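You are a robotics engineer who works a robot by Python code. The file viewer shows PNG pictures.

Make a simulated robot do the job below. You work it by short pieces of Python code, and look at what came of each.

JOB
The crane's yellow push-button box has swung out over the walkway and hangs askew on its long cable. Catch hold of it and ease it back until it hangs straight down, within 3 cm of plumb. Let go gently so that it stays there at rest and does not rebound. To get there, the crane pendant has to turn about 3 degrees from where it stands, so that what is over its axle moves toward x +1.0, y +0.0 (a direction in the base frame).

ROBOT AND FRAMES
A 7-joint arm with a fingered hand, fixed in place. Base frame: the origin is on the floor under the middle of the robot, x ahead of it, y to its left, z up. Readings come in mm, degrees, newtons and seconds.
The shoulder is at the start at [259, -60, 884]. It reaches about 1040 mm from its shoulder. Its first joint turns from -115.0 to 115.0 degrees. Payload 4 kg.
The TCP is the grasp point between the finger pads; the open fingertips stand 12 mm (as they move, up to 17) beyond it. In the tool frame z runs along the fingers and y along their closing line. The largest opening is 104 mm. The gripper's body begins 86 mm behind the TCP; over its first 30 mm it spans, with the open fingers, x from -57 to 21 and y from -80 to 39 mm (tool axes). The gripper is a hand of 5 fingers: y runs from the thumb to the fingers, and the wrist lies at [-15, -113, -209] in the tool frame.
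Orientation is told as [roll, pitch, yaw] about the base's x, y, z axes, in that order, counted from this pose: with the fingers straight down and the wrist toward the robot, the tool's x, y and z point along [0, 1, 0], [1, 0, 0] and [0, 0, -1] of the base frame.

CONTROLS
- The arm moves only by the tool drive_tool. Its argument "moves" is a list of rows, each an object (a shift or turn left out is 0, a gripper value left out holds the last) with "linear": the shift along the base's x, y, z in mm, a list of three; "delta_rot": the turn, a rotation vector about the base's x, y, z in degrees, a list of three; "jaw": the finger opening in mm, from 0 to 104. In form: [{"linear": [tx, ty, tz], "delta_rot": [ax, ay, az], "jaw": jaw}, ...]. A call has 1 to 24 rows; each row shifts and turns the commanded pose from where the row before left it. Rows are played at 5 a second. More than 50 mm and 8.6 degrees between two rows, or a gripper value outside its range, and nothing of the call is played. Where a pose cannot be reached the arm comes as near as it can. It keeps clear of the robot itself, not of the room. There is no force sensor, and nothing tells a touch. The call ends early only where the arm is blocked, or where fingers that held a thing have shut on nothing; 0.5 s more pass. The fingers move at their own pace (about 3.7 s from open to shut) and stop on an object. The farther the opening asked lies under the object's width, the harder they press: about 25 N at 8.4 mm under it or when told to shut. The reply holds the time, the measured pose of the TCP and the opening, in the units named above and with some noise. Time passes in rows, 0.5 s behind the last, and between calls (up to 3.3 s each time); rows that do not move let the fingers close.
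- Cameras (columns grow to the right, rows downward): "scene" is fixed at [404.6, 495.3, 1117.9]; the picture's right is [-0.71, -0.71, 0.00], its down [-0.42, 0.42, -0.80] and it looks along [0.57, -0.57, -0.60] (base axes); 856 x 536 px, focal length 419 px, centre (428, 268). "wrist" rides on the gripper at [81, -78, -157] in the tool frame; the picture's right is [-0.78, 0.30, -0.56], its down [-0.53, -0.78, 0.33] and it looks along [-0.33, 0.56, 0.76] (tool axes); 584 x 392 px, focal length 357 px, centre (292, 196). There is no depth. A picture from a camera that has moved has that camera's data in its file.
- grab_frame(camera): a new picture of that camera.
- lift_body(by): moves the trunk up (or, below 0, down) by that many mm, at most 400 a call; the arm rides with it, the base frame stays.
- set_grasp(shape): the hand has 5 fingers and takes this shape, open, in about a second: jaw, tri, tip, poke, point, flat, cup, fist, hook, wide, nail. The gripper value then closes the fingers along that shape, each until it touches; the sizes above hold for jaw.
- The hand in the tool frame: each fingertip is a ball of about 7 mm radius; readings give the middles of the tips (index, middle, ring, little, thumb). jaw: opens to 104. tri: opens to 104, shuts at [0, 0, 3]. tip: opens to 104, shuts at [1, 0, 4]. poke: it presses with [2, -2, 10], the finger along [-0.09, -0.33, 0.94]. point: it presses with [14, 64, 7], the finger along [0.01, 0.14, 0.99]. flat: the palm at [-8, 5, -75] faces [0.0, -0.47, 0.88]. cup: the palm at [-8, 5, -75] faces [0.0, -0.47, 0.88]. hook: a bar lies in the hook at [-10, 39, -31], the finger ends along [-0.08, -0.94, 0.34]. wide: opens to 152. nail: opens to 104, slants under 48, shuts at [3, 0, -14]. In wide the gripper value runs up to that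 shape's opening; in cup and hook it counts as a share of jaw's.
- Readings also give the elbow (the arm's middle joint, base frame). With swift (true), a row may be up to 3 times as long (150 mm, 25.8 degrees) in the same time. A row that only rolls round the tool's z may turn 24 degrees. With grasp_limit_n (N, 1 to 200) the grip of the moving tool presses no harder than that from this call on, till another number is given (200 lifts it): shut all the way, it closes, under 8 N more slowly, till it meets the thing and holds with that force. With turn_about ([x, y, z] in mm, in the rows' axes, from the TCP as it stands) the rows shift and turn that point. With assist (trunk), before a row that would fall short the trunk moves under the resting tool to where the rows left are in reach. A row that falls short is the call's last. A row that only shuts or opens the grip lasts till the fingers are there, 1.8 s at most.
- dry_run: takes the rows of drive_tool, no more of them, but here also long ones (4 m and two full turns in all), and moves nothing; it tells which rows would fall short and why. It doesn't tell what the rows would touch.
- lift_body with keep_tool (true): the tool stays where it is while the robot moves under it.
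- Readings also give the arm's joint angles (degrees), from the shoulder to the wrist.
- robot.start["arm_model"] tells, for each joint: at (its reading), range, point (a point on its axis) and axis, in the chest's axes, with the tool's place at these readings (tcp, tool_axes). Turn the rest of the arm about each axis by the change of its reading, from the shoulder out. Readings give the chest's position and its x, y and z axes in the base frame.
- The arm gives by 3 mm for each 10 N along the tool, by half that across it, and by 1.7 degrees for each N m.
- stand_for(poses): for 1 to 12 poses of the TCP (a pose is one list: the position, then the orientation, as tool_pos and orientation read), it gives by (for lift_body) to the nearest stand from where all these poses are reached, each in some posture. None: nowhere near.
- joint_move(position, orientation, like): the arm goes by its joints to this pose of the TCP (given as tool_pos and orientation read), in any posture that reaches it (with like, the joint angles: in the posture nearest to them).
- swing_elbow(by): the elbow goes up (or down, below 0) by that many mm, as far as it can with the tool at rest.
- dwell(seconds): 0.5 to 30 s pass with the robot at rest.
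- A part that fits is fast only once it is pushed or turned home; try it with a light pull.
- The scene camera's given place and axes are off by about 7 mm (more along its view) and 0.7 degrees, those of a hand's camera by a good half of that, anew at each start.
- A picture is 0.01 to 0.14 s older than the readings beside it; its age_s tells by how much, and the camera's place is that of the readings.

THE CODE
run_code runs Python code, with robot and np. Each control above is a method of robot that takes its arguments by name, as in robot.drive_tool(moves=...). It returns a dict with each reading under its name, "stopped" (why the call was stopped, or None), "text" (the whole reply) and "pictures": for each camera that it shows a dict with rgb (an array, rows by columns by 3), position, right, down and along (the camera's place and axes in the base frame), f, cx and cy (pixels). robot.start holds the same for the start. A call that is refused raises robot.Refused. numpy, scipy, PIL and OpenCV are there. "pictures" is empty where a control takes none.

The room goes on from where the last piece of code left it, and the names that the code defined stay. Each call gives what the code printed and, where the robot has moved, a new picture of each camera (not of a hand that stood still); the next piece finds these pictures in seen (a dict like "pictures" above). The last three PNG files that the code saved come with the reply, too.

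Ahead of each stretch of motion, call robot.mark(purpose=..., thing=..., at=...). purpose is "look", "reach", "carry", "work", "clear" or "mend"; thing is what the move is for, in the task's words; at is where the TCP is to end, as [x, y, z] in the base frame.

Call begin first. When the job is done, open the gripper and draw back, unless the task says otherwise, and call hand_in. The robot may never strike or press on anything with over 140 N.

Request:
begin()

```text
The code runs in /workdir/runs/start0.
clock: 0.0
tool_pos: [607.8, -416.8, 844.7]
orientation: [0.0, 0.0, 0.0]
opening: 103.6
shape: jaw
fingertips: [[5.9, 57.9, 2.8], [-10.9, 58.7, 3.1], [-28.6, 59.2, 0.0], [-42.6, 57.4, -18.4], [-0.3, -59.7, 1.9]]
joint angles: [39.0, 14.9, -21.3, 120.2, -118.7, -42.4, 75.2]
elbow: [365.1, -162.4, 1285.7]
trunk travel left (down, up): [-419.0, 491.0]
chest position: [259.9, -0.4, 885.3]
chest axes: [[1.0, -0.0002, -0.0005], [0.0002, 1.0, 0.0004], [0.0005, -0.0004, 1.0]]
at 0 s; pictures: scene, wrist
```

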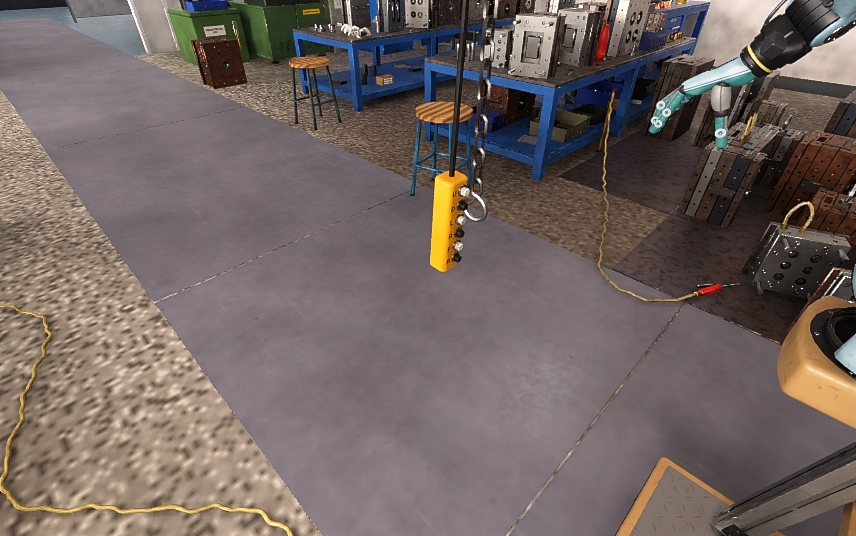

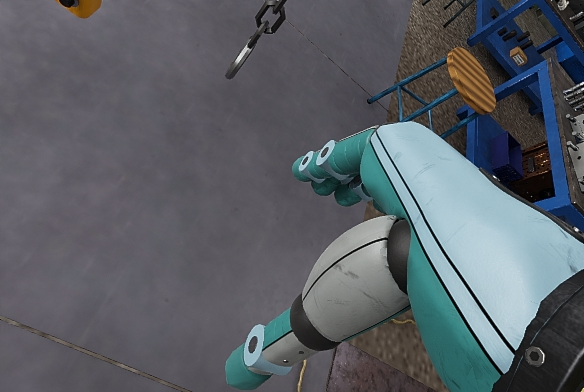

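```python
from PIL import Image
import cv2
s=robot.start
print(s.keys())
for k,v in s.items():
    if k not in('pictures',): print(k,v)
for c,p in s['pictures'].items():
    print(c,{k:(v if k!='rgb' else v.shape) for k,v in p.items()})
im=s['pictures']['scene']['rgb']
Image.fromarray(im[150:290,400:520]).resize((840,980),Image.LANCZOS).save('a.png')
Image.fromarray(im[0:300,380:560]).resize((720,1200),Image.LANCZOS).save('b.png')
im=s['pictures']['wrist']['rgb']
Image.fromarray(im[0:100,20:320]).resize((1200,400),Image.LANCZOS).save('c.png')
```

```text
dict_keys(['stopped', 'text', 'clock', 'tool_pos', 'orientation', 'opening', 'shape', 'fingertips', 'joint angles', 'elbow', 'trunk travel left (down, up)', 'chest position', 'chest axes', 'pictures', 'arm_model'])
stopped None
text clock: 0.0
tool_pos: [607.8, -416.8, 844.7]
orientation: [0.0, 0.0, 0.0]
opening: 103.6
shape: jaw
fingertips: [[5.9, 57.9, 2.8], [-10.9, 58.7, 3.1], [-28.6, 59.2, 0.0], [-42.6, 57.4, -18.4], [-0.3, -59.7, 1.9]]
joint angles: [39.0, 14.9, -21.3, 120.2, -118.7, -42.4, 75.2]
elbow: [365.1, -162.4, 1285.7]
trunk travel left (down, up): [-419.0, 491.0]
chest position: [259.9, -0.4, 885.3]
chest axes: [[1.0, -0.0002, -0.0005], [0.0002, 1.0, 0.0004], [0.0005, -0.0004, 1.0]]
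clock 0.0
tool_pos [607.8, -416.8, 844.7]
orientation [0.0, 0.0, 0.0]
opening 103.6
shape jaw
fingertips [[5.9, 57.9, 2.8], [-10.9, 58.7, 3.1], [-28.6, 59.2, 0.0], [-42.6, 57.4, -18.4], [-0.3, -59.7, 1.9]]
joint angles [39.0, 14.9, -21.3, 120.2, -118.7, -42.4, 75.2]
elbow [365.1, -162.4, 1285.7]
trunk travel left (down, up) [-419.0, 491.0]
chest position [259.9, -0.4, 885.3]
chest axes [[1.0, -0.0002, -0.0005], [0.0002, 1.0, 0.0004], [0.0005, -0.0004, 1.0]]
arm_model {'at': [38.97, 14.89, -21.31, 120.2, -118.74, -42.41, 75.25], 'range': [[-112.0, 112.0], [-18.0, 155.0], [-147.0, 147.0], [2.0, 147.0], [-164.0, 164.0], [-115.0, 115.0], [-172.0, 172.0]], 'point': [[-0.4, -59.7, -101.8], [-0.4, -59.7, -1.8], [25.0, -80.2, 121.2], [103.0, -162.1, 398.5], [156.4, -263.3, 343.8], [234.9, -430.1, 166.7], [277.1, -430.1, 110.8]], 'axis': [[0.0005, -0.0004, -1.0], [0.629, 0.7774, 0.0], [0.1993, -0.1613, 0.9666], [0.859, 0.5034, -0.0932], [0.3073, -0.6526, -0.6926], [-0.7721, 0.2545, -0.5823], [0.6021, -0.0004, -0.7984]], 'slides': [False, False, False, False, False, False, False], 'tcp': [348.5, -415.2, -42.5], 'tool_axes': [[0.0002, 1.0, -0.0004], [1.0, -0.0002, 0.0003], [0.0003, -0.0004, -1.0]]}
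scene {'position': array([ 404.6,  495.3, 1117.9]), 'right': array([-0.7091, -0.7051,  0.    ]), 'down': array([-0.42  ,  0.4224, -0.8032]), 'along': array([ 0.5663, -0.5696, -0.5956]), 'f': 419.3, 'cx': 428.0, 'cy': 268.0, 'age_s': 0.049, 'rgb': (536, 856, 3)}
wrist {'position': array([ 529.6, -335. , 1003.6]), 'right': array([ 0.2954, -0.7769,  0.556 ]), 'down': array([-0.7776, -0.5336, -0.3325]), 'along': array([ 0.555 , -0.3342, -0.7618]), 'f': 357.1, 'cx': 292.0, 'cy': 196.0, 'age_s': 0.018, 'rgb': (392, 584, 3)}
at 0 s; pictures: a.png, b.png, c.png
```

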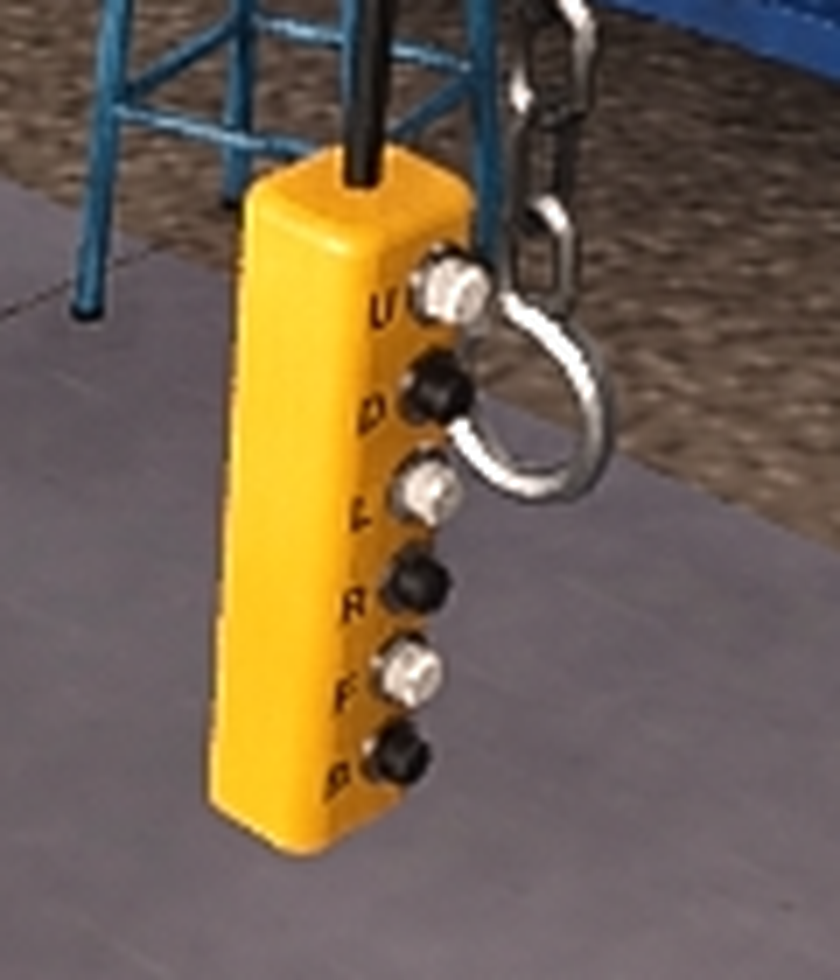

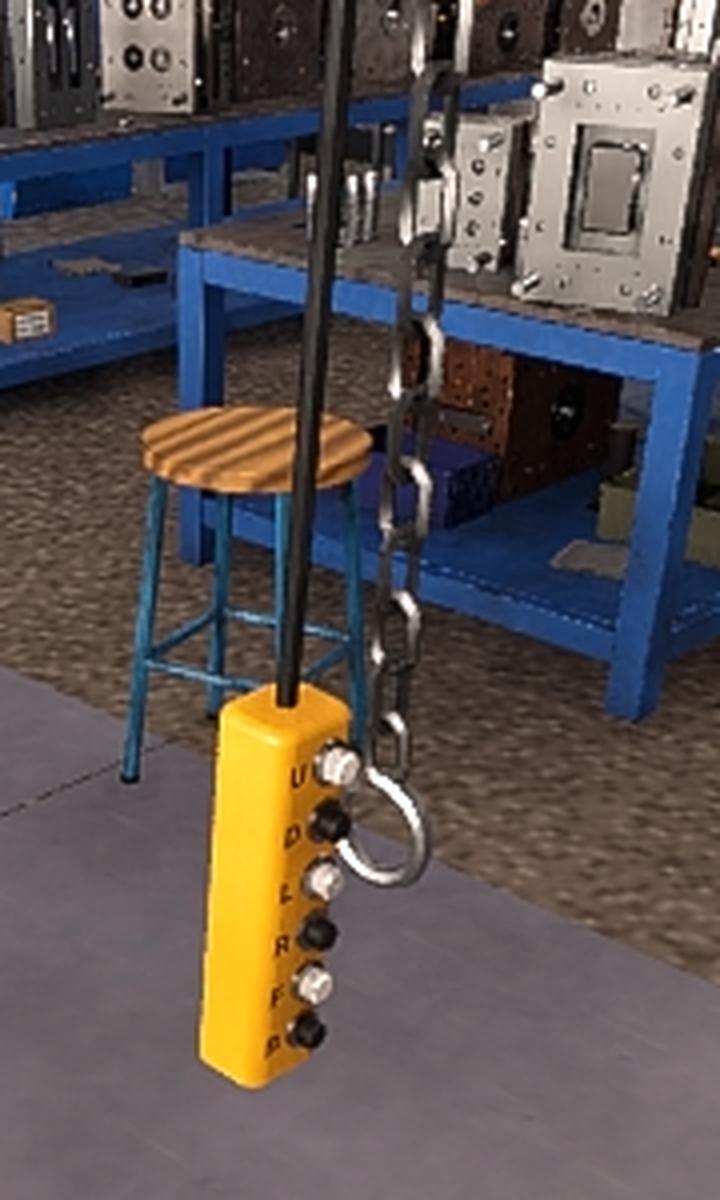

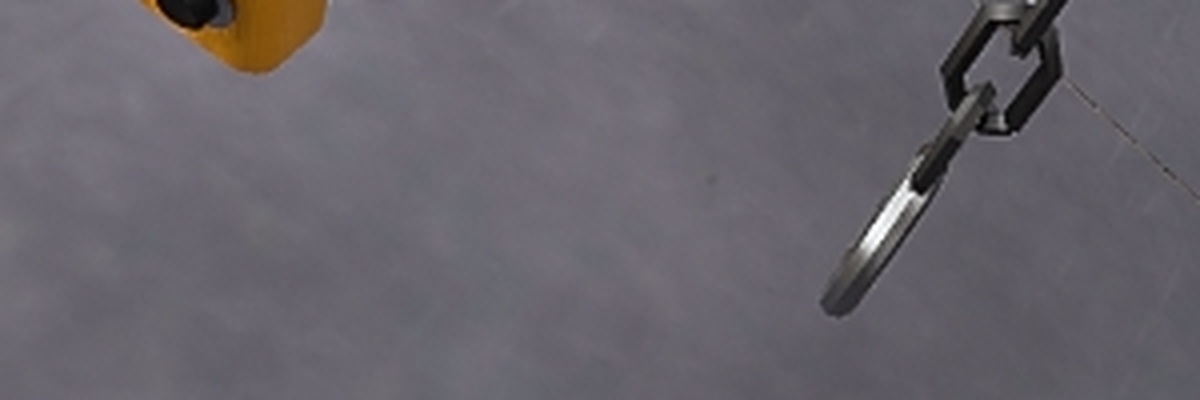

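```python
def ray(p,u,v):
    d=p['along']+p['right']*(u-p['cx'])/p['f']+p['down']*(v-p['cy'])/p['f']
    return np.array(p['position'],float),d/np.linalg.norm(d)
def proj(p,X):
    d=np.asarray(X,float)-p['position']
    z=d@p['along']
    return np.stack([p['cx']+p['f']*(d@p['right'])/z,p['cy']+p['f']*(d@p['down'])/z],-1)
def tri(rs):
    A=np.zeros((3,3));b=np.zeros(3)
    for o,d in rs:
        M=np.eye(3)-np.outer(d,d);A+=M;b+=M@o
    X=np.linalg.solve(A,b)
    return X,[np.linalg.norm(np.cross(X-o,d)) for o,d in rs]
S0=s['pictures']['scene'];W0=s['pictures']['wrist']
print('ring bottom',tri([ray(S0,400+535/7,150+495/7),ray(W0,20+835/4,310/4)]))
print('pend corner',tri([ray(S0,400+405/7,150+795/7),ray(W0,20+250/4,70/4)]))
fr=[]
for i in range(6):
    r=robot.grab_frame(camera='scene');fr.append(r['pictures']['scene'])
    im=fr[-1]['rgb'].astype(float)
    m=(im[...,0]>150)&(im[...,2]<80)&(im[...,1]>90);m[:165]=0;m[280:]=0;m[:,:420]=0;m[:,480:]=0
    ys,xs=np.nonzero(m);print(r.get('clock'),xs.mean(),ys.mean(),len(xs))
```

```text
ring bottom (array([1042.78235679, -347.97862901,  504.81419071]), [np.float64(5.077183727428471), np.float64(5.077183727428953)])
pend corner (array([ 928.79896022, -133.82931051,  526.13777542]), [np.float64(0.12010854164065088), np.float64(0.12010854164061441)])
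None 444.85188635305076 218.74662319515602 2147
None 444.8787878787879 218.76596736596736 2145
None 444.8602701443875 218.77456916627852 2147
None 444.86784550953934 218.75849232201023 2149
None 444.85048905449463 218.6935258500233 2147
None 444.85387488328666 218.72735760971054 2142
at 0 s; pictures: none, as the robot has not moved
```

```python
for i in range(10):
    fr.append(robot.grab_frame(camera='scene')['pictures']['scene'])
avg0=np.mean([f['rgb'].astype(float) for f in fr],0)
def zoom(im,x0,x1,y0,y1,k,name=None,pts=None,grid=10):
    z=cv2.resize(np.clip(im[y0:y1,x0:x1],0,255).astype(np.uint8),None,fx=k,fy=k,interpolation=cv2.INTER_CUBIC)
    if grid:
        for x in range((x0//grid+1)*grid,x1,grid):
            X=int((x-x0+.5)*k);cv2.line(z,(X,0),(X,8),(255,255,255),1);cv2.putText(z,str(x),(X-12,20),0,.4,(255,255,255),1)
        for y in range((y0//grid+1)*grid,y1,grid):
            Y=int((y-y0+.5)*k);cv2.line(z,(0,Y),(8,Y),(255,255,255),1);cv2.putText(z,str(y),(10,Y+4),0,.4,(255,255,255),1)
    if pts is not None:
        for u,v in pts: cv2.circle(z,(int((u-x0+.5)*k),int((v-y0+.5)*k)),2,(255,0,0),-1)
    if name: Image.fromarray(z).save(name)
    return z
zoom(avg0,415,500,160,280,10,'a.png')
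zoom(avg0,435,505,0,180,7,'b.png')
wf=[robot.grab_frame(camera='wrist')['pictures']['wrist'] for i in range(6)]
wavg0=np.mean([f['rgb'].astype(float) for f in wf],0)
zoom(wavg0,40,120,0,40,12,'c.png');
```

```text
at 0 s; pictures: a.png, b.png, c.png
```

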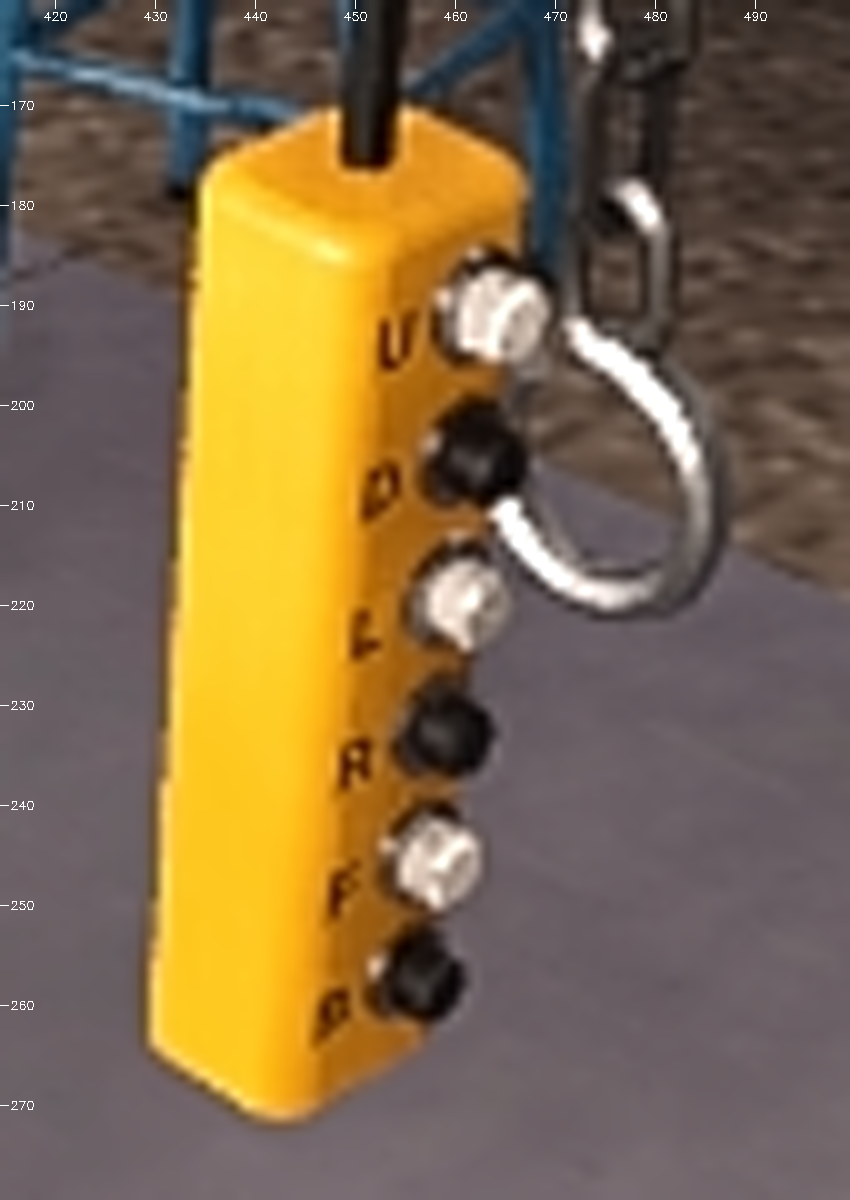

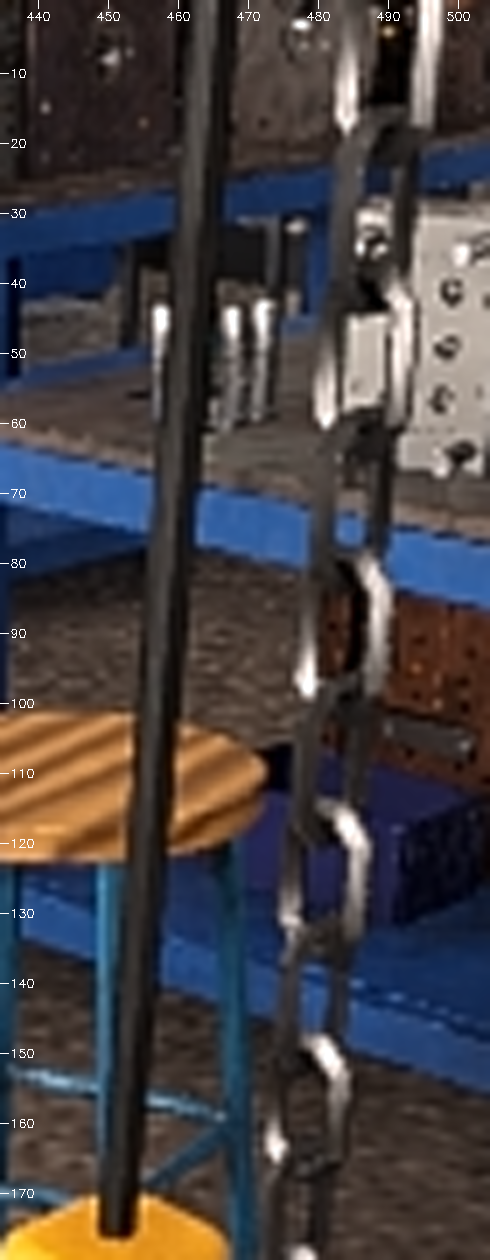

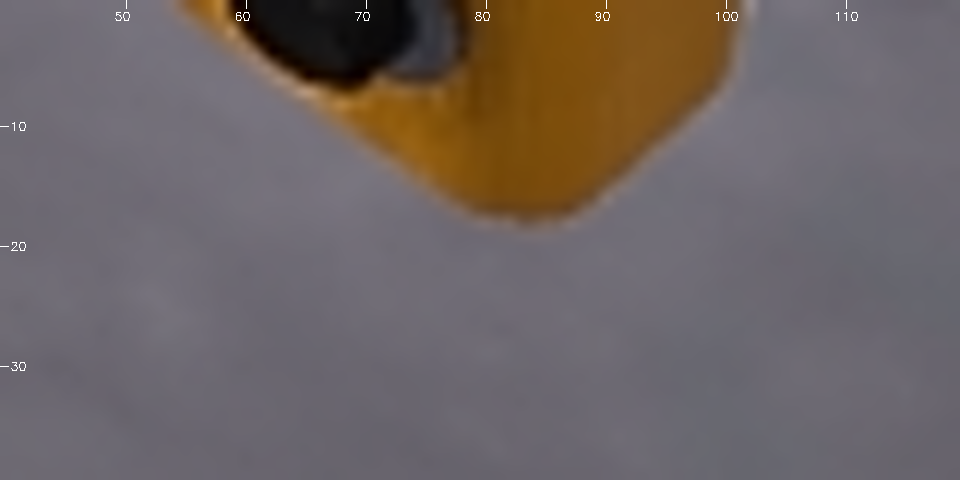

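```python
from scipy.optimize import least_squares
from scipy.spatial.transform import Rotation as Rot
from scipy.ndimage import map_coordinates
from scipy.spatial import ConvexHull
def yel(im): return im[...,0]-im[...,2]
def outline(im,box,thr=55,k=6):
    x0,x1,y0,y1=box
    Y=cv2.resize(yel(im[y0:y1,x0:x1].astype(np.float32)),None,fx=k,fy=k,interpolation=cv2.INTER_LINEAR)
    cs,_=cv2.findContours((Y>thr).astype(np.uint8),cv2.RETR_EXTERNAL,cv2.CHAIN_APPROX_NONE)
    c=max(cs,key=cv2.contourArea)[:,0,:].astype(float)
    return (c+.5)/k-.5+[x0,y0]
oS=outline(avg0,(420,480,160,280),80)[::6]
oS=oS[~((oS[:,0]>450)&(oS[:,1]>183)&(oS[:,1]<263.5))&~((oS[:,0]>447)&(oS[:,0]<455.5)&(oS[:,1]<178))]
oW=outline(wavg0,(40,120,0,40),50)[::6]
oW=oW[(oW[:,1]>1)&~((oW[:,0]<82)&(oW[:,1]<9))]
def boxpts(q,n=60):
    C=q[:3];a,b,h,r,th,ps=q[3:9]
    R=Rot.from_euler('zy',[ps,th],degrees=True).as_matrix()
    i=np.arange(n)+.5;ph=np.arccos(1-2*i/n);t=np.pi*(1+5**.5)*i
    sp=np.c_[np.cos(t)*np.sin(ph),np.sin(t)*np.sin(ph),np.cos(ph)]
    cs=np.array([[sx*(a-r),sy*(b-r),sz*(h-r)] for sx in(-1,1) for sy in(-1,1) for sz in(-1,1)])
    return (cs[:,None]+r*sp[None]).reshape(-1,3)@R.T+C,R
def sil(p,P,o):
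    H=ConvexHull(proj(p,P)-.5)
    return (o@H.equations[:,:2].T+H.equations[:,2]).max(1)
# cable centres
def cable_centres(im,ys,guess):
    out=[]
    g=im.mean(2)
    for y in ys:
        xc=guess(y);xs=np.arange(xc-6,xc+6,.05)
        pr=map_coordinates(im.max(2),[np.full_like(xs,y),xs],order=1)
        n=len(xs)//2;c=np.median(pr[n-25:n+25]);L=pr[20:45].mean();Rr=pr[-45:-20].mean()
        if L<c+30 or Rr<c+30: continue
        i=n
        while pr[i]<(L+c)/2:i-=1
        j=n
        while pr[j]<(Rr+c)/2:j+=1
        out.append(((xs[i]+xs[j])/2,y,xs[j]-xs[i]))
    return np.array(out)
cc0=cable_centres(avg0,range(0,175),lambda y:464.7+(451.2-464.7)*y/175)
pf=np.polyfit(cc0[:,1],cc0[:,0],1);print(pf,len(cc0),np.std(cc0[:,0]-np.polyval(pf,cc0[:,1])),cc0[::10])
def lined(p,A,B,o):
    a=proj(p,A)-.5;b=proj(p,B)-.5;d=(b-a)/np.linalg.norm(b-a)
    return (o-a)@np.array([-d[1],d[0]])
def res(q):
    P,R=boxpts(q,200)
    return np.r_[sil(S0,P,oS),sil(W0,P,oW),lined(S0,q[:3],q[:3]+R[:,2]*500,cc0[:,:2])]
f=least_squares(res,[955,-105,670,32,32,150,8,-3,0],loss='soft_l1',f_scale=.3,diff_step=None,x_scale=[1,1,1,1,1,1,1,.1,1])
q0=f.x;print(q0.round(2),np.std(f.fun))
# tilt from line alone
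def tilt(p,u1,v1,u2,v2):
    n=np.cross(ray(p,u1+.5,v1+.5)[1],ray(p,u2+.5,v2+.5)[1])
    return np.degrees(np.arctan(-n[2]/n[0]))
print('cable',tilt(S0,np.polyval(pf,0),0,np.polyval(pf,175),175))
print('chain',tilt(S0,489.8,10,476.3,187))
```

```text
[-8.06979499e-02  4.65258252e+02] 52 0.12104852716246525 [[460.01071429  65.           7.25      ]
 [456.72285714 106.           6.4       ]
 [455.90142857 116.           6.8       ]
 [454.46714286 132.           6.4       ]
 [452.81357143 157.           5.75      ]
 [451.40428571 173.           5.6       ]]
[ 9.4417e+02 -1.0924e+02  6.3983e+02  2.7200e+01  3.0760e+01  1.2042e+02
  1.4340e+01 -3.2300e+00  4.7000e-01] 0.40593041105753874
cable -3.129521745433954
chain -0.04521868249505281
at 0 s; pictures: none, as the robot has not moved
```

```python
R0=np.array([[0,1,0],[1,0,0],[0,0,-1.]]).T
def Rof(o): return Rot.from_euler('xyz',o,degrees=True).as_matrix()@R0
def ori(R): return Rot.from_matrix(R@R0.T).as_euler('xyz',degrees=True)
def ease(n,a=.25):
    t=(np.arange(n)+.5)/n
    v=np.minimum(1,np.minimum(t,1-t)/a);v=np.sin(v*np.pi/2)
    return np.r_[0,np.cumsum(v)/v.sum()]
def path(ctrl,Ra,Rb,n,jaw=None,rot_end=1.):
    from math import comb
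    ctrl=np.array(ctrl,float);m=len(ctrl)-1;S=ease(n)
    P=np.array([sum(comb(m,i)*t**i*(1-t)**(m-i)*ctrl[i] for i in range(m+1)) for t in S])
    rv=Rot.from_matrix(Rb@Ra.T).as_rotvec(degrees=True);U=np.minimum(S/rot_end,1)
    rows=[{'linear':(P[i+1]-P[i]).tolist(),'delta_rot':(rv*(U[i+1]-U[i])).tolist()} for i in range(n)]
    if jaw is not None:
        for r in rows:r['jaw']=jaw
    return rows
RA=np.array([[0,0,1],[0,-1,0],[1,0,0.]]).T
p0=np.array(s['tool_pos']);pre=np.array([835,-109,660.])
rows=path([p0,[640,-230,740],[740,-109,660],pre],R0,RA,20)
print(max(np.linalg.norm(r['linear']) for r in rows),max(np.linalg.norm(r['delta_rot']) for r in rows),ori(RA))
d=robot.dry_run(moves=rows+[{'linear':[109,0,0]},{'linear':[-170,0,-4],'delta_rot':[0,3,0]},{'linear':[-110,0,0]}])
print(d['text'])
```

```text
35.492550014869714 7.320441814201004 [ 90.   0. -90.]
would fall short: row 7, 8, 9, 10, 11, 12, 13, 14, 15, 16, 17, 18, 19, 20, 21 (row 7: joint 4 at its end (1 is at the shoulder); short by 6.0 mm and 1.0 degrees; another posture of the arm reaches the last pose; with assist the robot looks for a place from which the rows are in reach)
fingertips at the last pose, as now bent (base frame): [[667.0, -166.0, 661.0], [668.0, -167.0, 644.0], [663.0, -167.0, 628.0], [643.0, -165.0, 614.0], [666.0, -49.0, 656.0]]
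at 0 s; pictures: scene, wrist
```

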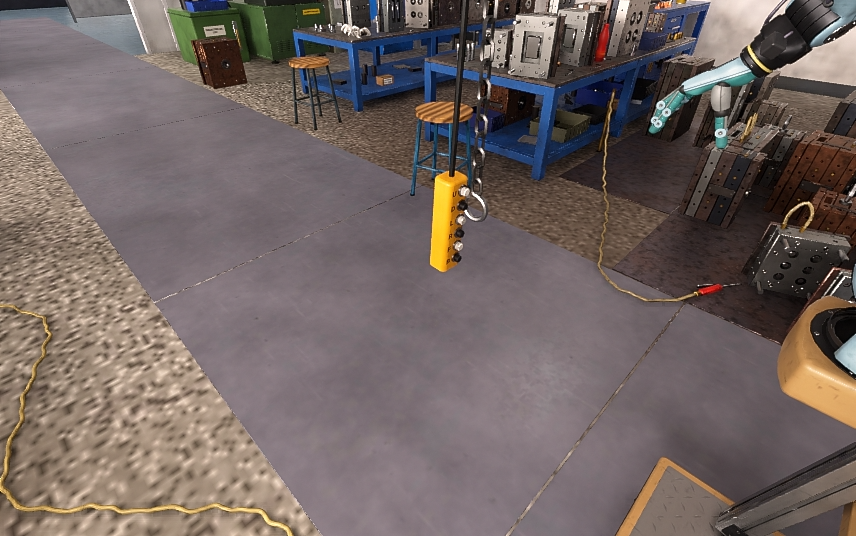

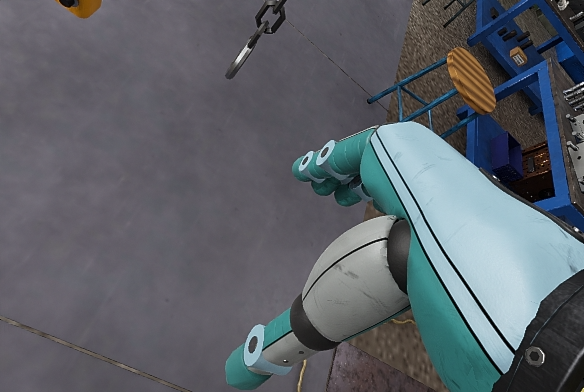

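```python
am=s['arm_model'];CH=np.array(s['chest position'])
def fk(q):
    R=np.eye(3);t=np.zeros(3);pts=[]
    for i in range(7):
        a=np.array(am['axis'][i]);p=np.array(am['point'][i])
        pts.append(R@p+t+CH)
        Ri=Rot.from_rotvec(a/np.linalg.norm(a)*np.radians(q[i]-am['at'][i])).as_matrix()
        t=R@(p-Ri@p)+t;R=R@Ri
    return R@np.array(am['tcp'])+t+CH,R@np.array(am['tool_axes']).T,np.array(pts)
q=np.array(am['at']);q[3]=147;P=fk(q)[2];print('min wrist dist',np.linalg.norm(P[5]-P[1]))
sh=P[1];wr=np.array([-15,-113,-209.])
def wd(rows,p,R):
    o=[]
    for r in rows:
        p=p+r['linear'];R=Rot.from_rotvec(r.get('delta_rot',[0,0,0]),degrees=True).as_matrix()@R
        o.append(np.linalg.norm(p+R@wr-sh))
    return np.round(o)
for pitch in (0,10,20):
    Rb=Rot.from_euler('y',pitch,degrees=True).as_matrix()@RA
    for ctrl in ([p0,pre],[p0,[740,-330,720],[770,-109,660],pre],[p0,[760,-300,670],pre]):
        rows=path(ctrl,R0,Rb,20)
        full=rows+[{'linear':[109,0,0]},{'linear':[-170,0,-4],'delta_rot':[0,3,0]},{'linear':[-100,0,0]}]
        print(pitch,wd(full,p0,R0));print(robot.dry_run(moves=full)['text'].split('\n')[0])
```

```text
min wrist dist 307.46188257819443
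0 [469. 460. 447. 429. 408. 388. 367. 349. 333. 321. 314. 313. 319. 331.
 350. 374. 399. 421. 437. 442. 536. 388. 316.]
every row is in reach
0 [469. 462. 450. 433. 413. 392. 372. 355. 340. 331. 327. 330. 338. 352.
 370. 390. 411. 427. 438. 442. 536. 388. 316.]
every row is in reach
0 [469. 462. 450. 436. 419. 403. 388. 374. 363. 355. 350. 349. 353. 362.
 375. 392. 410. 427. 438. 442. 536. 388. 316.]
every row is in reach
10 [469. 460. 446. 428. 408. 387. 367. 349. 333. 321. 313. 310. 314. 324.
 340. 361. 384. 405. 419. 424. 521. 370. 292.]
would fall short: row 23 (row 23: joint 4 at its end (1 is at the shoulder); short by 20.0 mm and 0.0 degrees; the last pose is in reach with the trunk moved by 50.0 mm; with assist the robot looks for a place from which the rows are in reach)
10 [469. 462. 449. 432. 412. 392. 372. 354. 339. 329. 324. 325. 332. 343.
 359. 377. 395. 410. 420. 424. 521. 370. 292.]
would fall short: row 23 (row 23: joint 4 at its end (1 is at the shoulder); short by 21.0 mm and 0.0 degrees; the last pose is in reach with the trunk moved by 50.0 mm; with assist the robot looks for a place from which the rows are in reach)
10 [469. 462. 450. 435. 418. 402. 387. 373. 361. 352. 346. 344. 346. 353.
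 364. 379. 395. 410. 420. 424. 521. 370. 292.]
would fall short: row 23 (row 23: joint 4 at its end (1 is at the shoulder); short by 21.0 mm and 0.0 degrees; the last pose is in reach with the trunk moved by 50.0 mm; with assist the robot looks for a place from which the rows are in reach)
20 [469. 460. 446. 428. 408. 387. 368. 350. 335. 323. 315. 313. 315. 324.
 338. 357. 378. 397. 410. 414. 515. 360. 276.]
would fall short: row 23 (row 23: joint 4 at its end (1 is at the shoulder); short by 38.0 mm and 0.0 degrees; the last pose is in reach with the trunk moved by 50.0 mm; with assist the robot looks for a place from which the rows are in reach)
20 [469. 462. 449. 432. 412. 392. 373. 355. 341. 331. 326. 326. 331. 341.
 355. 371. 388. 402. 411. 414. 515. 360. 276.]
would fall short: row 23 (row 23: joint 4 at its end (1 is at the shoulder); short by 38.0 mm and 0.0 degrees; the last pose is in reach with the trunk moved by 50.0 mm; with assist the robot looks for a place from which the rows are in reach)
20 [469. 461. 449. 434. 418. 402. 387. 373. 362. 352. 346. 344. 345. 350.
 360. 373. 388. 401. 411. 414. 515. 360. 276.]
would fall short: row 23 (row 23: joint 4 at its end (1 is at the shoulder); short by 38.0 mm and 0.0 degrees; the last pose is in reach with the trunk moved by 50.0 mm; with assist the robot looks for a place from which the rows are in reach)
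at 0 s; pictures: scene, wrist
```

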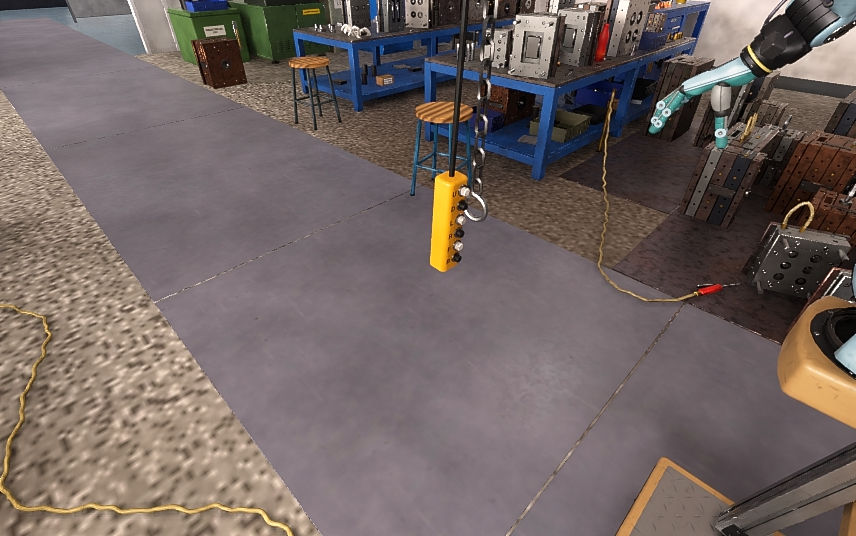

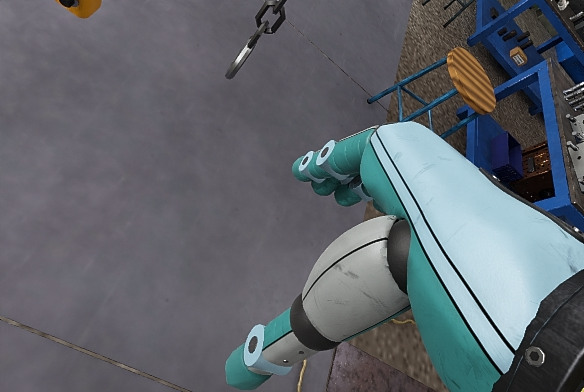

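```python
RG=Rot.from_euler('y',-3.1,degrees=True).as_matrix()@RA
pre=np.array([835,-109,634.])
rows=path([p0,[750,-280,665],pre],R0,RG,20,jaw=104)
d=robot.dry_run(moves=rows+[{'linear':[109,0,6]},{'linear':[-170,0,-4],'delta_rot':[0,3,0]},{'linear':[-100,0,0]}]);print(d['text'])
if d['text'].startswith('every'):
    robot.mark(purpose='reach',thing="crane's yellow push-button box",at=[944,-109,640])
    r1=robot.drive_tool(moves=rows);print(r1['text'],r1['stopped'])
```

```text
every row is in reach
fingertips at the last pose, as now bent (base frame): [[677.0, -166.0, 642.0], [678.0, -167.0, 625.0], [674.0, -167.0, 608.0], [655.0, -165.0, 593.0], [676.0, -49.0, 636.0]]
clock: 4.8
tool_pos: [834.7, -107.0, 635.7]
orientation: [93.0, 0.0, -90.3]
opening: 103.7
shape: jaw
fingertips: [[5.9, 57.9, 2.8], [-10.9, 58.7, 3.1], [-28.6, 59.2, 0.0], [-42.6, 57.4, -18.4], [-0.3, -59.7, 1.9]]
joint angles: [9.6, 74.6, 19.4, 120.8, 33.5, -114.7, 84.0]
elbow: [673.5, -117.2, 963.6]
joints allow a turn about the tool's z of: [170.0, -100.0]
trunk travel left (down, up): [-419.0, 491.0]
chest position: [260.3, 0.9, 888.5]
chest axes: [[1.0, 0.0001, -0.0006], [-0.0001, 1.0, 0.0001], [0.0006, -0.0001, 1.0]] None
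at 5 s; pictures: scene, wrist
```

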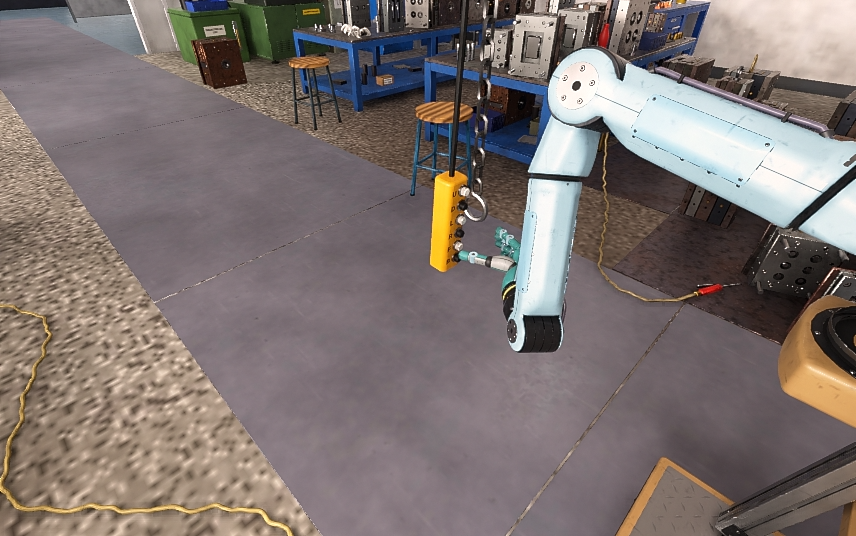

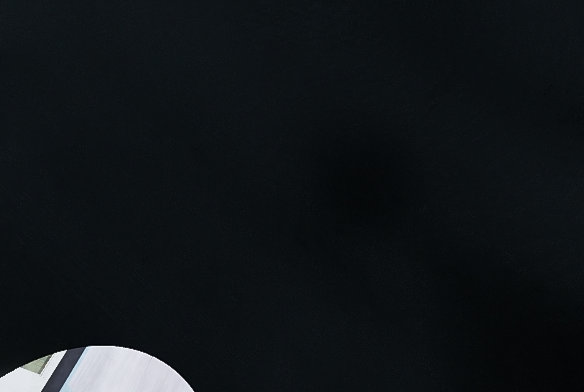

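```python
def avgpic(cam,n=8):
    rs=[robot.grab_frame(camera=cam) for i in range(n)]
    ps=[r['pictures'][cam] for r in rs];p=dict(ps[-1])
    for k in('position','right','down','along'):p[k]=np.mean([x[k] for x in ps],0)
    p['rgb']=np.mean([x['rgb'].astype(float) for x in ps],0)
    return p,rs[-1]
S1,rr=avgpic('scene');print(rr['text'])
def tips(r): return np.array(r['fingertips'])@Rof(r['orientation']).T+r['tool_pos']
zoom(S1['rgb'],425,545,205,305,9,'a.png',proj(S0,tips(r1))-.5)
zoom(avg0,635,755,70,170,9,'b.png',proj(S0,tips(s))-.5)
zoom(wavg0,200,420,110,392,4,'c.png',proj(W0,tips(s))-.5,grid=20)
def ik(q,p,R):
    q=np.array(q,float);lo,hi=np.array(am['range']).T
    def e(q):
        a,b,_=fk(q);return np.r_[p-a,Rot.from_matrix(R@b.T).as_rotvec()*300]
    for it in range(60):
        e0=e(q);J=np.array([(e(q+.01*np.eye(7)[i])-e0)/.01 for i in range(7)]).T
        q=np.clip(q-.3*np.linalg.pinv(J)@e0,lo,hi)
    return q,np.linalg.norm(e(q))
def camclear(q):
    p,R,P=fk(q);c=p+R@[81,-78,-157];d=P[4]-P[5];d/=np.linalg.norm(d)
    return np.linalg.norm(np.cross(c-P[5],d))
q1=np.array(r1['joint angles']);print(camclear(q1))
for pitch in(-3,7,12,17):
    q=q1
    for x in(870,944,850,800,760):
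        R=Rot.from_euler('y',pitch+(3 if x<860 else 0),degrees=True).as_matrix()@RA
        q,e=ik(q,np.array([x,-109,636.]),R);print(pitch,x,q.round(),round(e,1),round(camclear(q)),fk(q)[2][3].round())
```

```text
taken
21.90431624293628
-3 870 [   9.   73.   19.  117.   33. -110.   81.] 0.0 33 [ 673. -115.  968.]
-3 944 [   9.   74.   19.  105.   32. -100.   75.] 0.0 53 [ 675. -109.  965.]
-3 850 [  10.   72.   20.  121.   34. -110.   81.] 0.0 32 [ 671. -118.  977.]
-3 800 [   8.   73.   18.  128.   37. -115.   88.] 2.3 18 [ 673. -105.  973.]
-3 760 [   0.   73.   11.  133.   44. -115.   99.] 3.1 21 [676. -55. 973.]
7 870 [  10.   69.   21.  120.   35. -102.   74.] 0.0 52 [ 664. -120. 1003.]
7 944 [ 10.  69.  21. 108.  35. -93.  68.] 0.0 71 [ 666. -116.  998.]
7 850 [  11.   67.   21.  124.   36. -101.   74.] 0.0 53 [ 660. -122. 1013.]
7 800 [  11.   68.   21.  131.   37. -108.   79.] 0.0 38 [ 662. -124. 1006.]
7 760 [  11.   70.   21.  136.   38. -113.   83.] 0.0 25 [ 666. -124.  994.]
12 870 [ 11.  66.  22. 122.  37. -97.  70.] 0.0 62 [ 658. -123. 1021.]
12 944 [ 10.  67.  22. 110.  37. -88.  64.] 0.0 79 [ 661. -119. 1014.]
12 850 [ 11.  65.  22. 125.  38. -97.  70.] 0.0 64 [ 654. -125. 1031.]
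12 800 [  11.   66.   22.  132.   39. -103.   75.] 0.0 50 [ 656. -125. 1025.]
12 760 [  11.   67.   22.  138.   40. -108.   79.] 0.0 37 [ 659. -125. 1015.]
17 870 [ 12.  64.  23. 122.  39. -92.  66.] 0.0 72 [ 651. -125. 1038.]
17 944 [ 11.  65.  23. 110.  39. -84.  59.] 0.0 88 [ 655. -122. 1029.]
17 850 [ 12.  62.  23. 126.  40. -92.  66.] 0.0 74 [ 647. -127. 1048.]
17 800 [ 12.  63.  23. 133.  41. -98.  71.] 0.0 61 [ 648. -127. 1045.]
17 760 [  12.   64.   23.  139.   41. -103.   75.] 0.0 49 [ 652. -126. 1036.]
at 5 s; pictures: a.png, b.png, c.png
```

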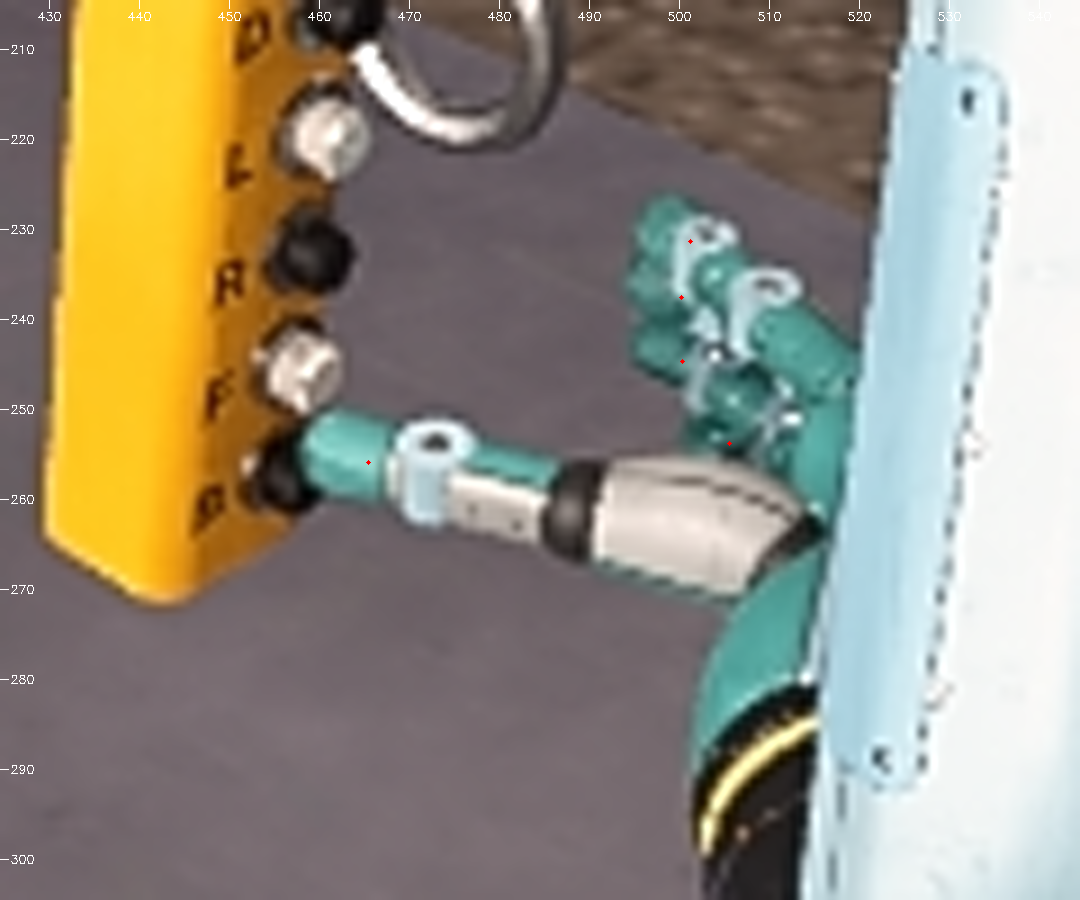

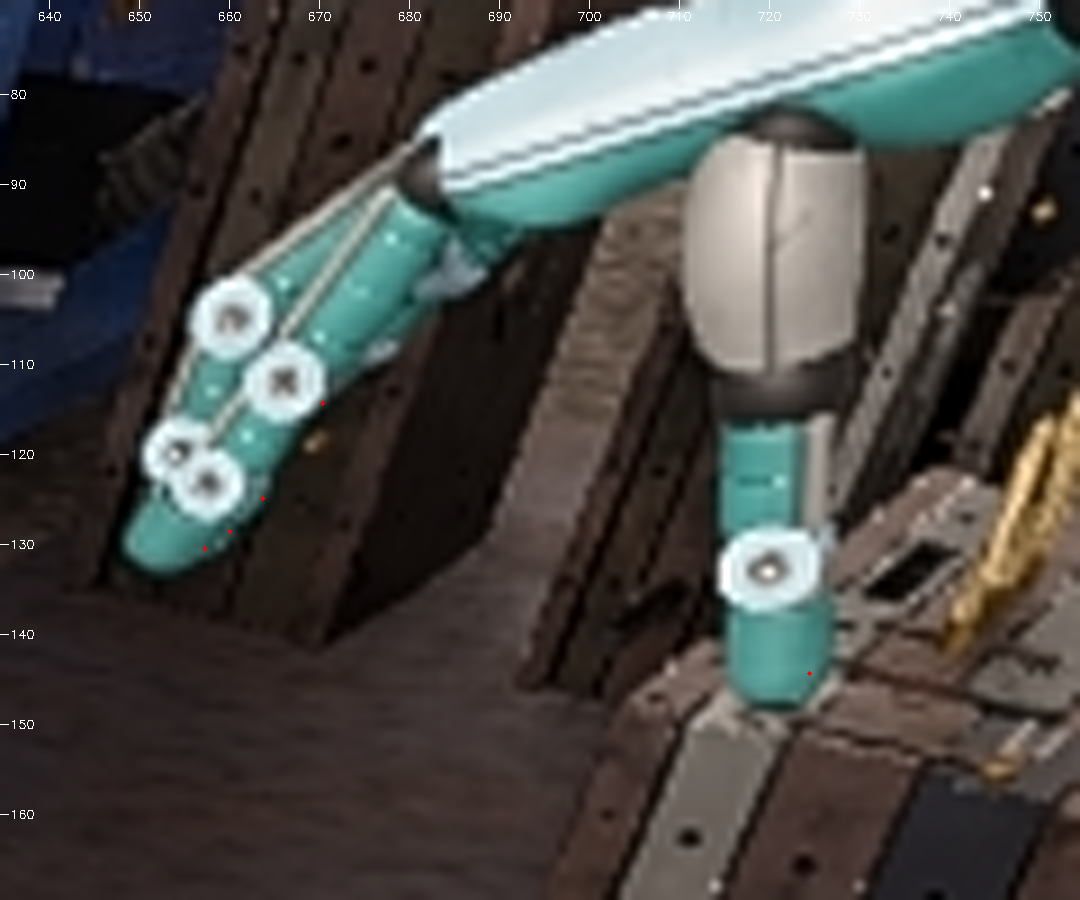

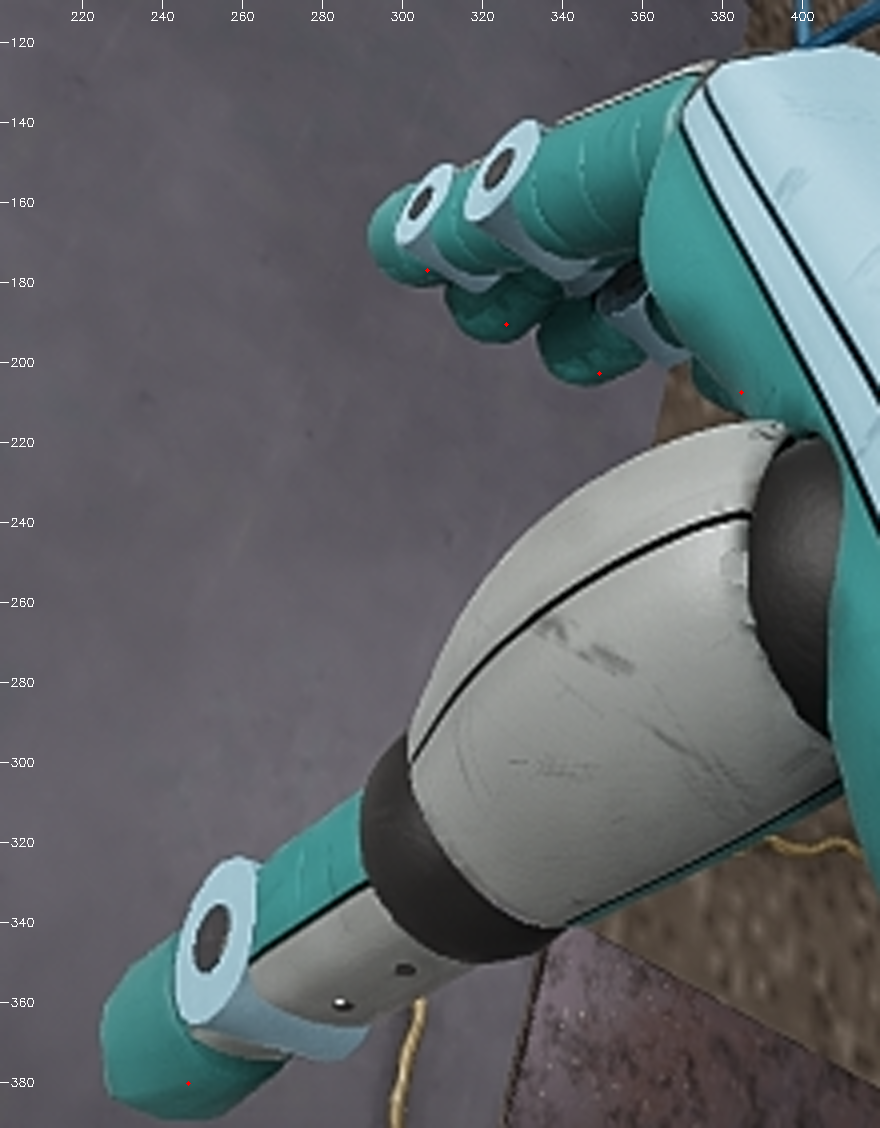

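```python
def Ry(a): return Rot.from_euler('y',a,degrees=True).as_matrix()
RG2=Ry(10)@RA
p2=np.array([868,-112,638.])
rows=path([pre,p2],RG,RG2,5)
d=robot.dry_run(moves=rows);print(d['text'])
r2=robot.drive_tool(moves=rows);print(r2['text'],r2['stopped'])
```

```text
every row is in reach
fingertips at the last pose, as now bent (base frame): [[872.0, -169.0, 643.0], [870.0, -170.0, 626.0], [863.0, -170.0, 610.0], [842.0, -168.0, 599.0], [870.0, -52.0, 638.0]]
clock: 6.3
tool_pos: [869.4, -110.3, 639.4]
orientation: [80.3, 0.2, -90.1]
opening: 103.7
shape: jaw
fingertips: [[5.9, 57.9, 2.8], [-10.9, 58.7, 3.1], [-28.6, 59.2, 0.0], [-42.6, 57.4, -18.4], [-0.3, -59.7, 1.9]]
joint angles: [7.9, 66.1, 18.0, 121.3, 38.0, -97.1, 75.0]
elbow: [661.5, -105.6, 1023.2]
joints allow a turn about the tool's z of: [190.0, -130.0]
trunk travel left (down, up): [-419.0, 491.0]
chest position: [260.8, -0.3, 886.6]
chest axes: [[1.0, 0.0, -0.0006], [0.0, 1.0, 0.0001], [0.0006, -0.0001, 1.0]] None
at 6 s; pictures: scene, wrist
```

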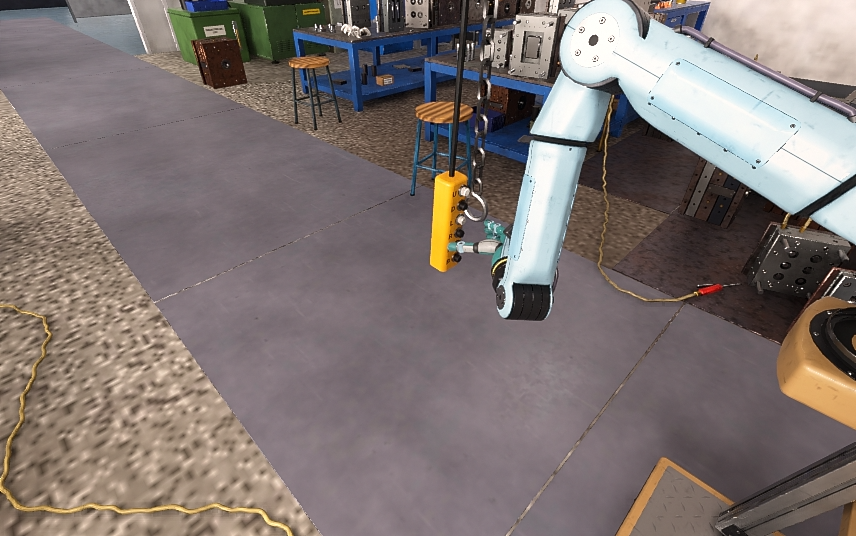

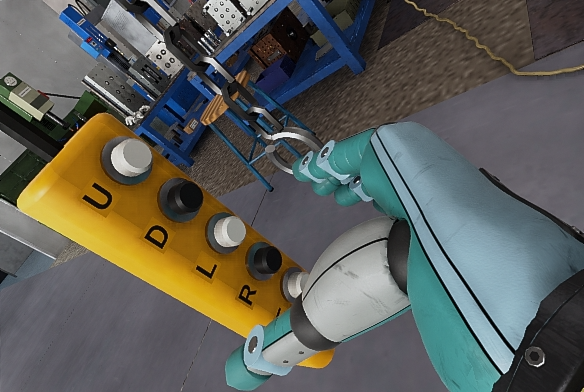

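```python
S2,_=avgpic('scene');W2,_=avgpic('wrist')
P,_=boxpts(q0,200);uv=proj(W2,P)-.5;H=ConvexHull(uv)
zoom(W2['rgb'],0,400,90,392,3,'a.png',np.r_[uv[H.vertices],proj(W2,tips(r2))-.5],grid=20)
zoom(S2['rgb'],420,520,165,280,10,'b.png',proj(S0,tips(r2))-.5);print({k:v for k,v in W2.items() if k!='rgb'})
```

```text
{'position': array([725.8, -32.5, 746.2]), 'right': array([-0.6808, -0.2921, -0.6717]), 'down': array([ 0.2388,  0.7784, -0.5806]), 'along': array([ 0.6924, -0.5557, -0.4602]), 'f': 357.1, 'cx': 292.0, 'cy': 196.0, 'age_s': 0.023}
at 6 s; pictures: a.png, b.png
```

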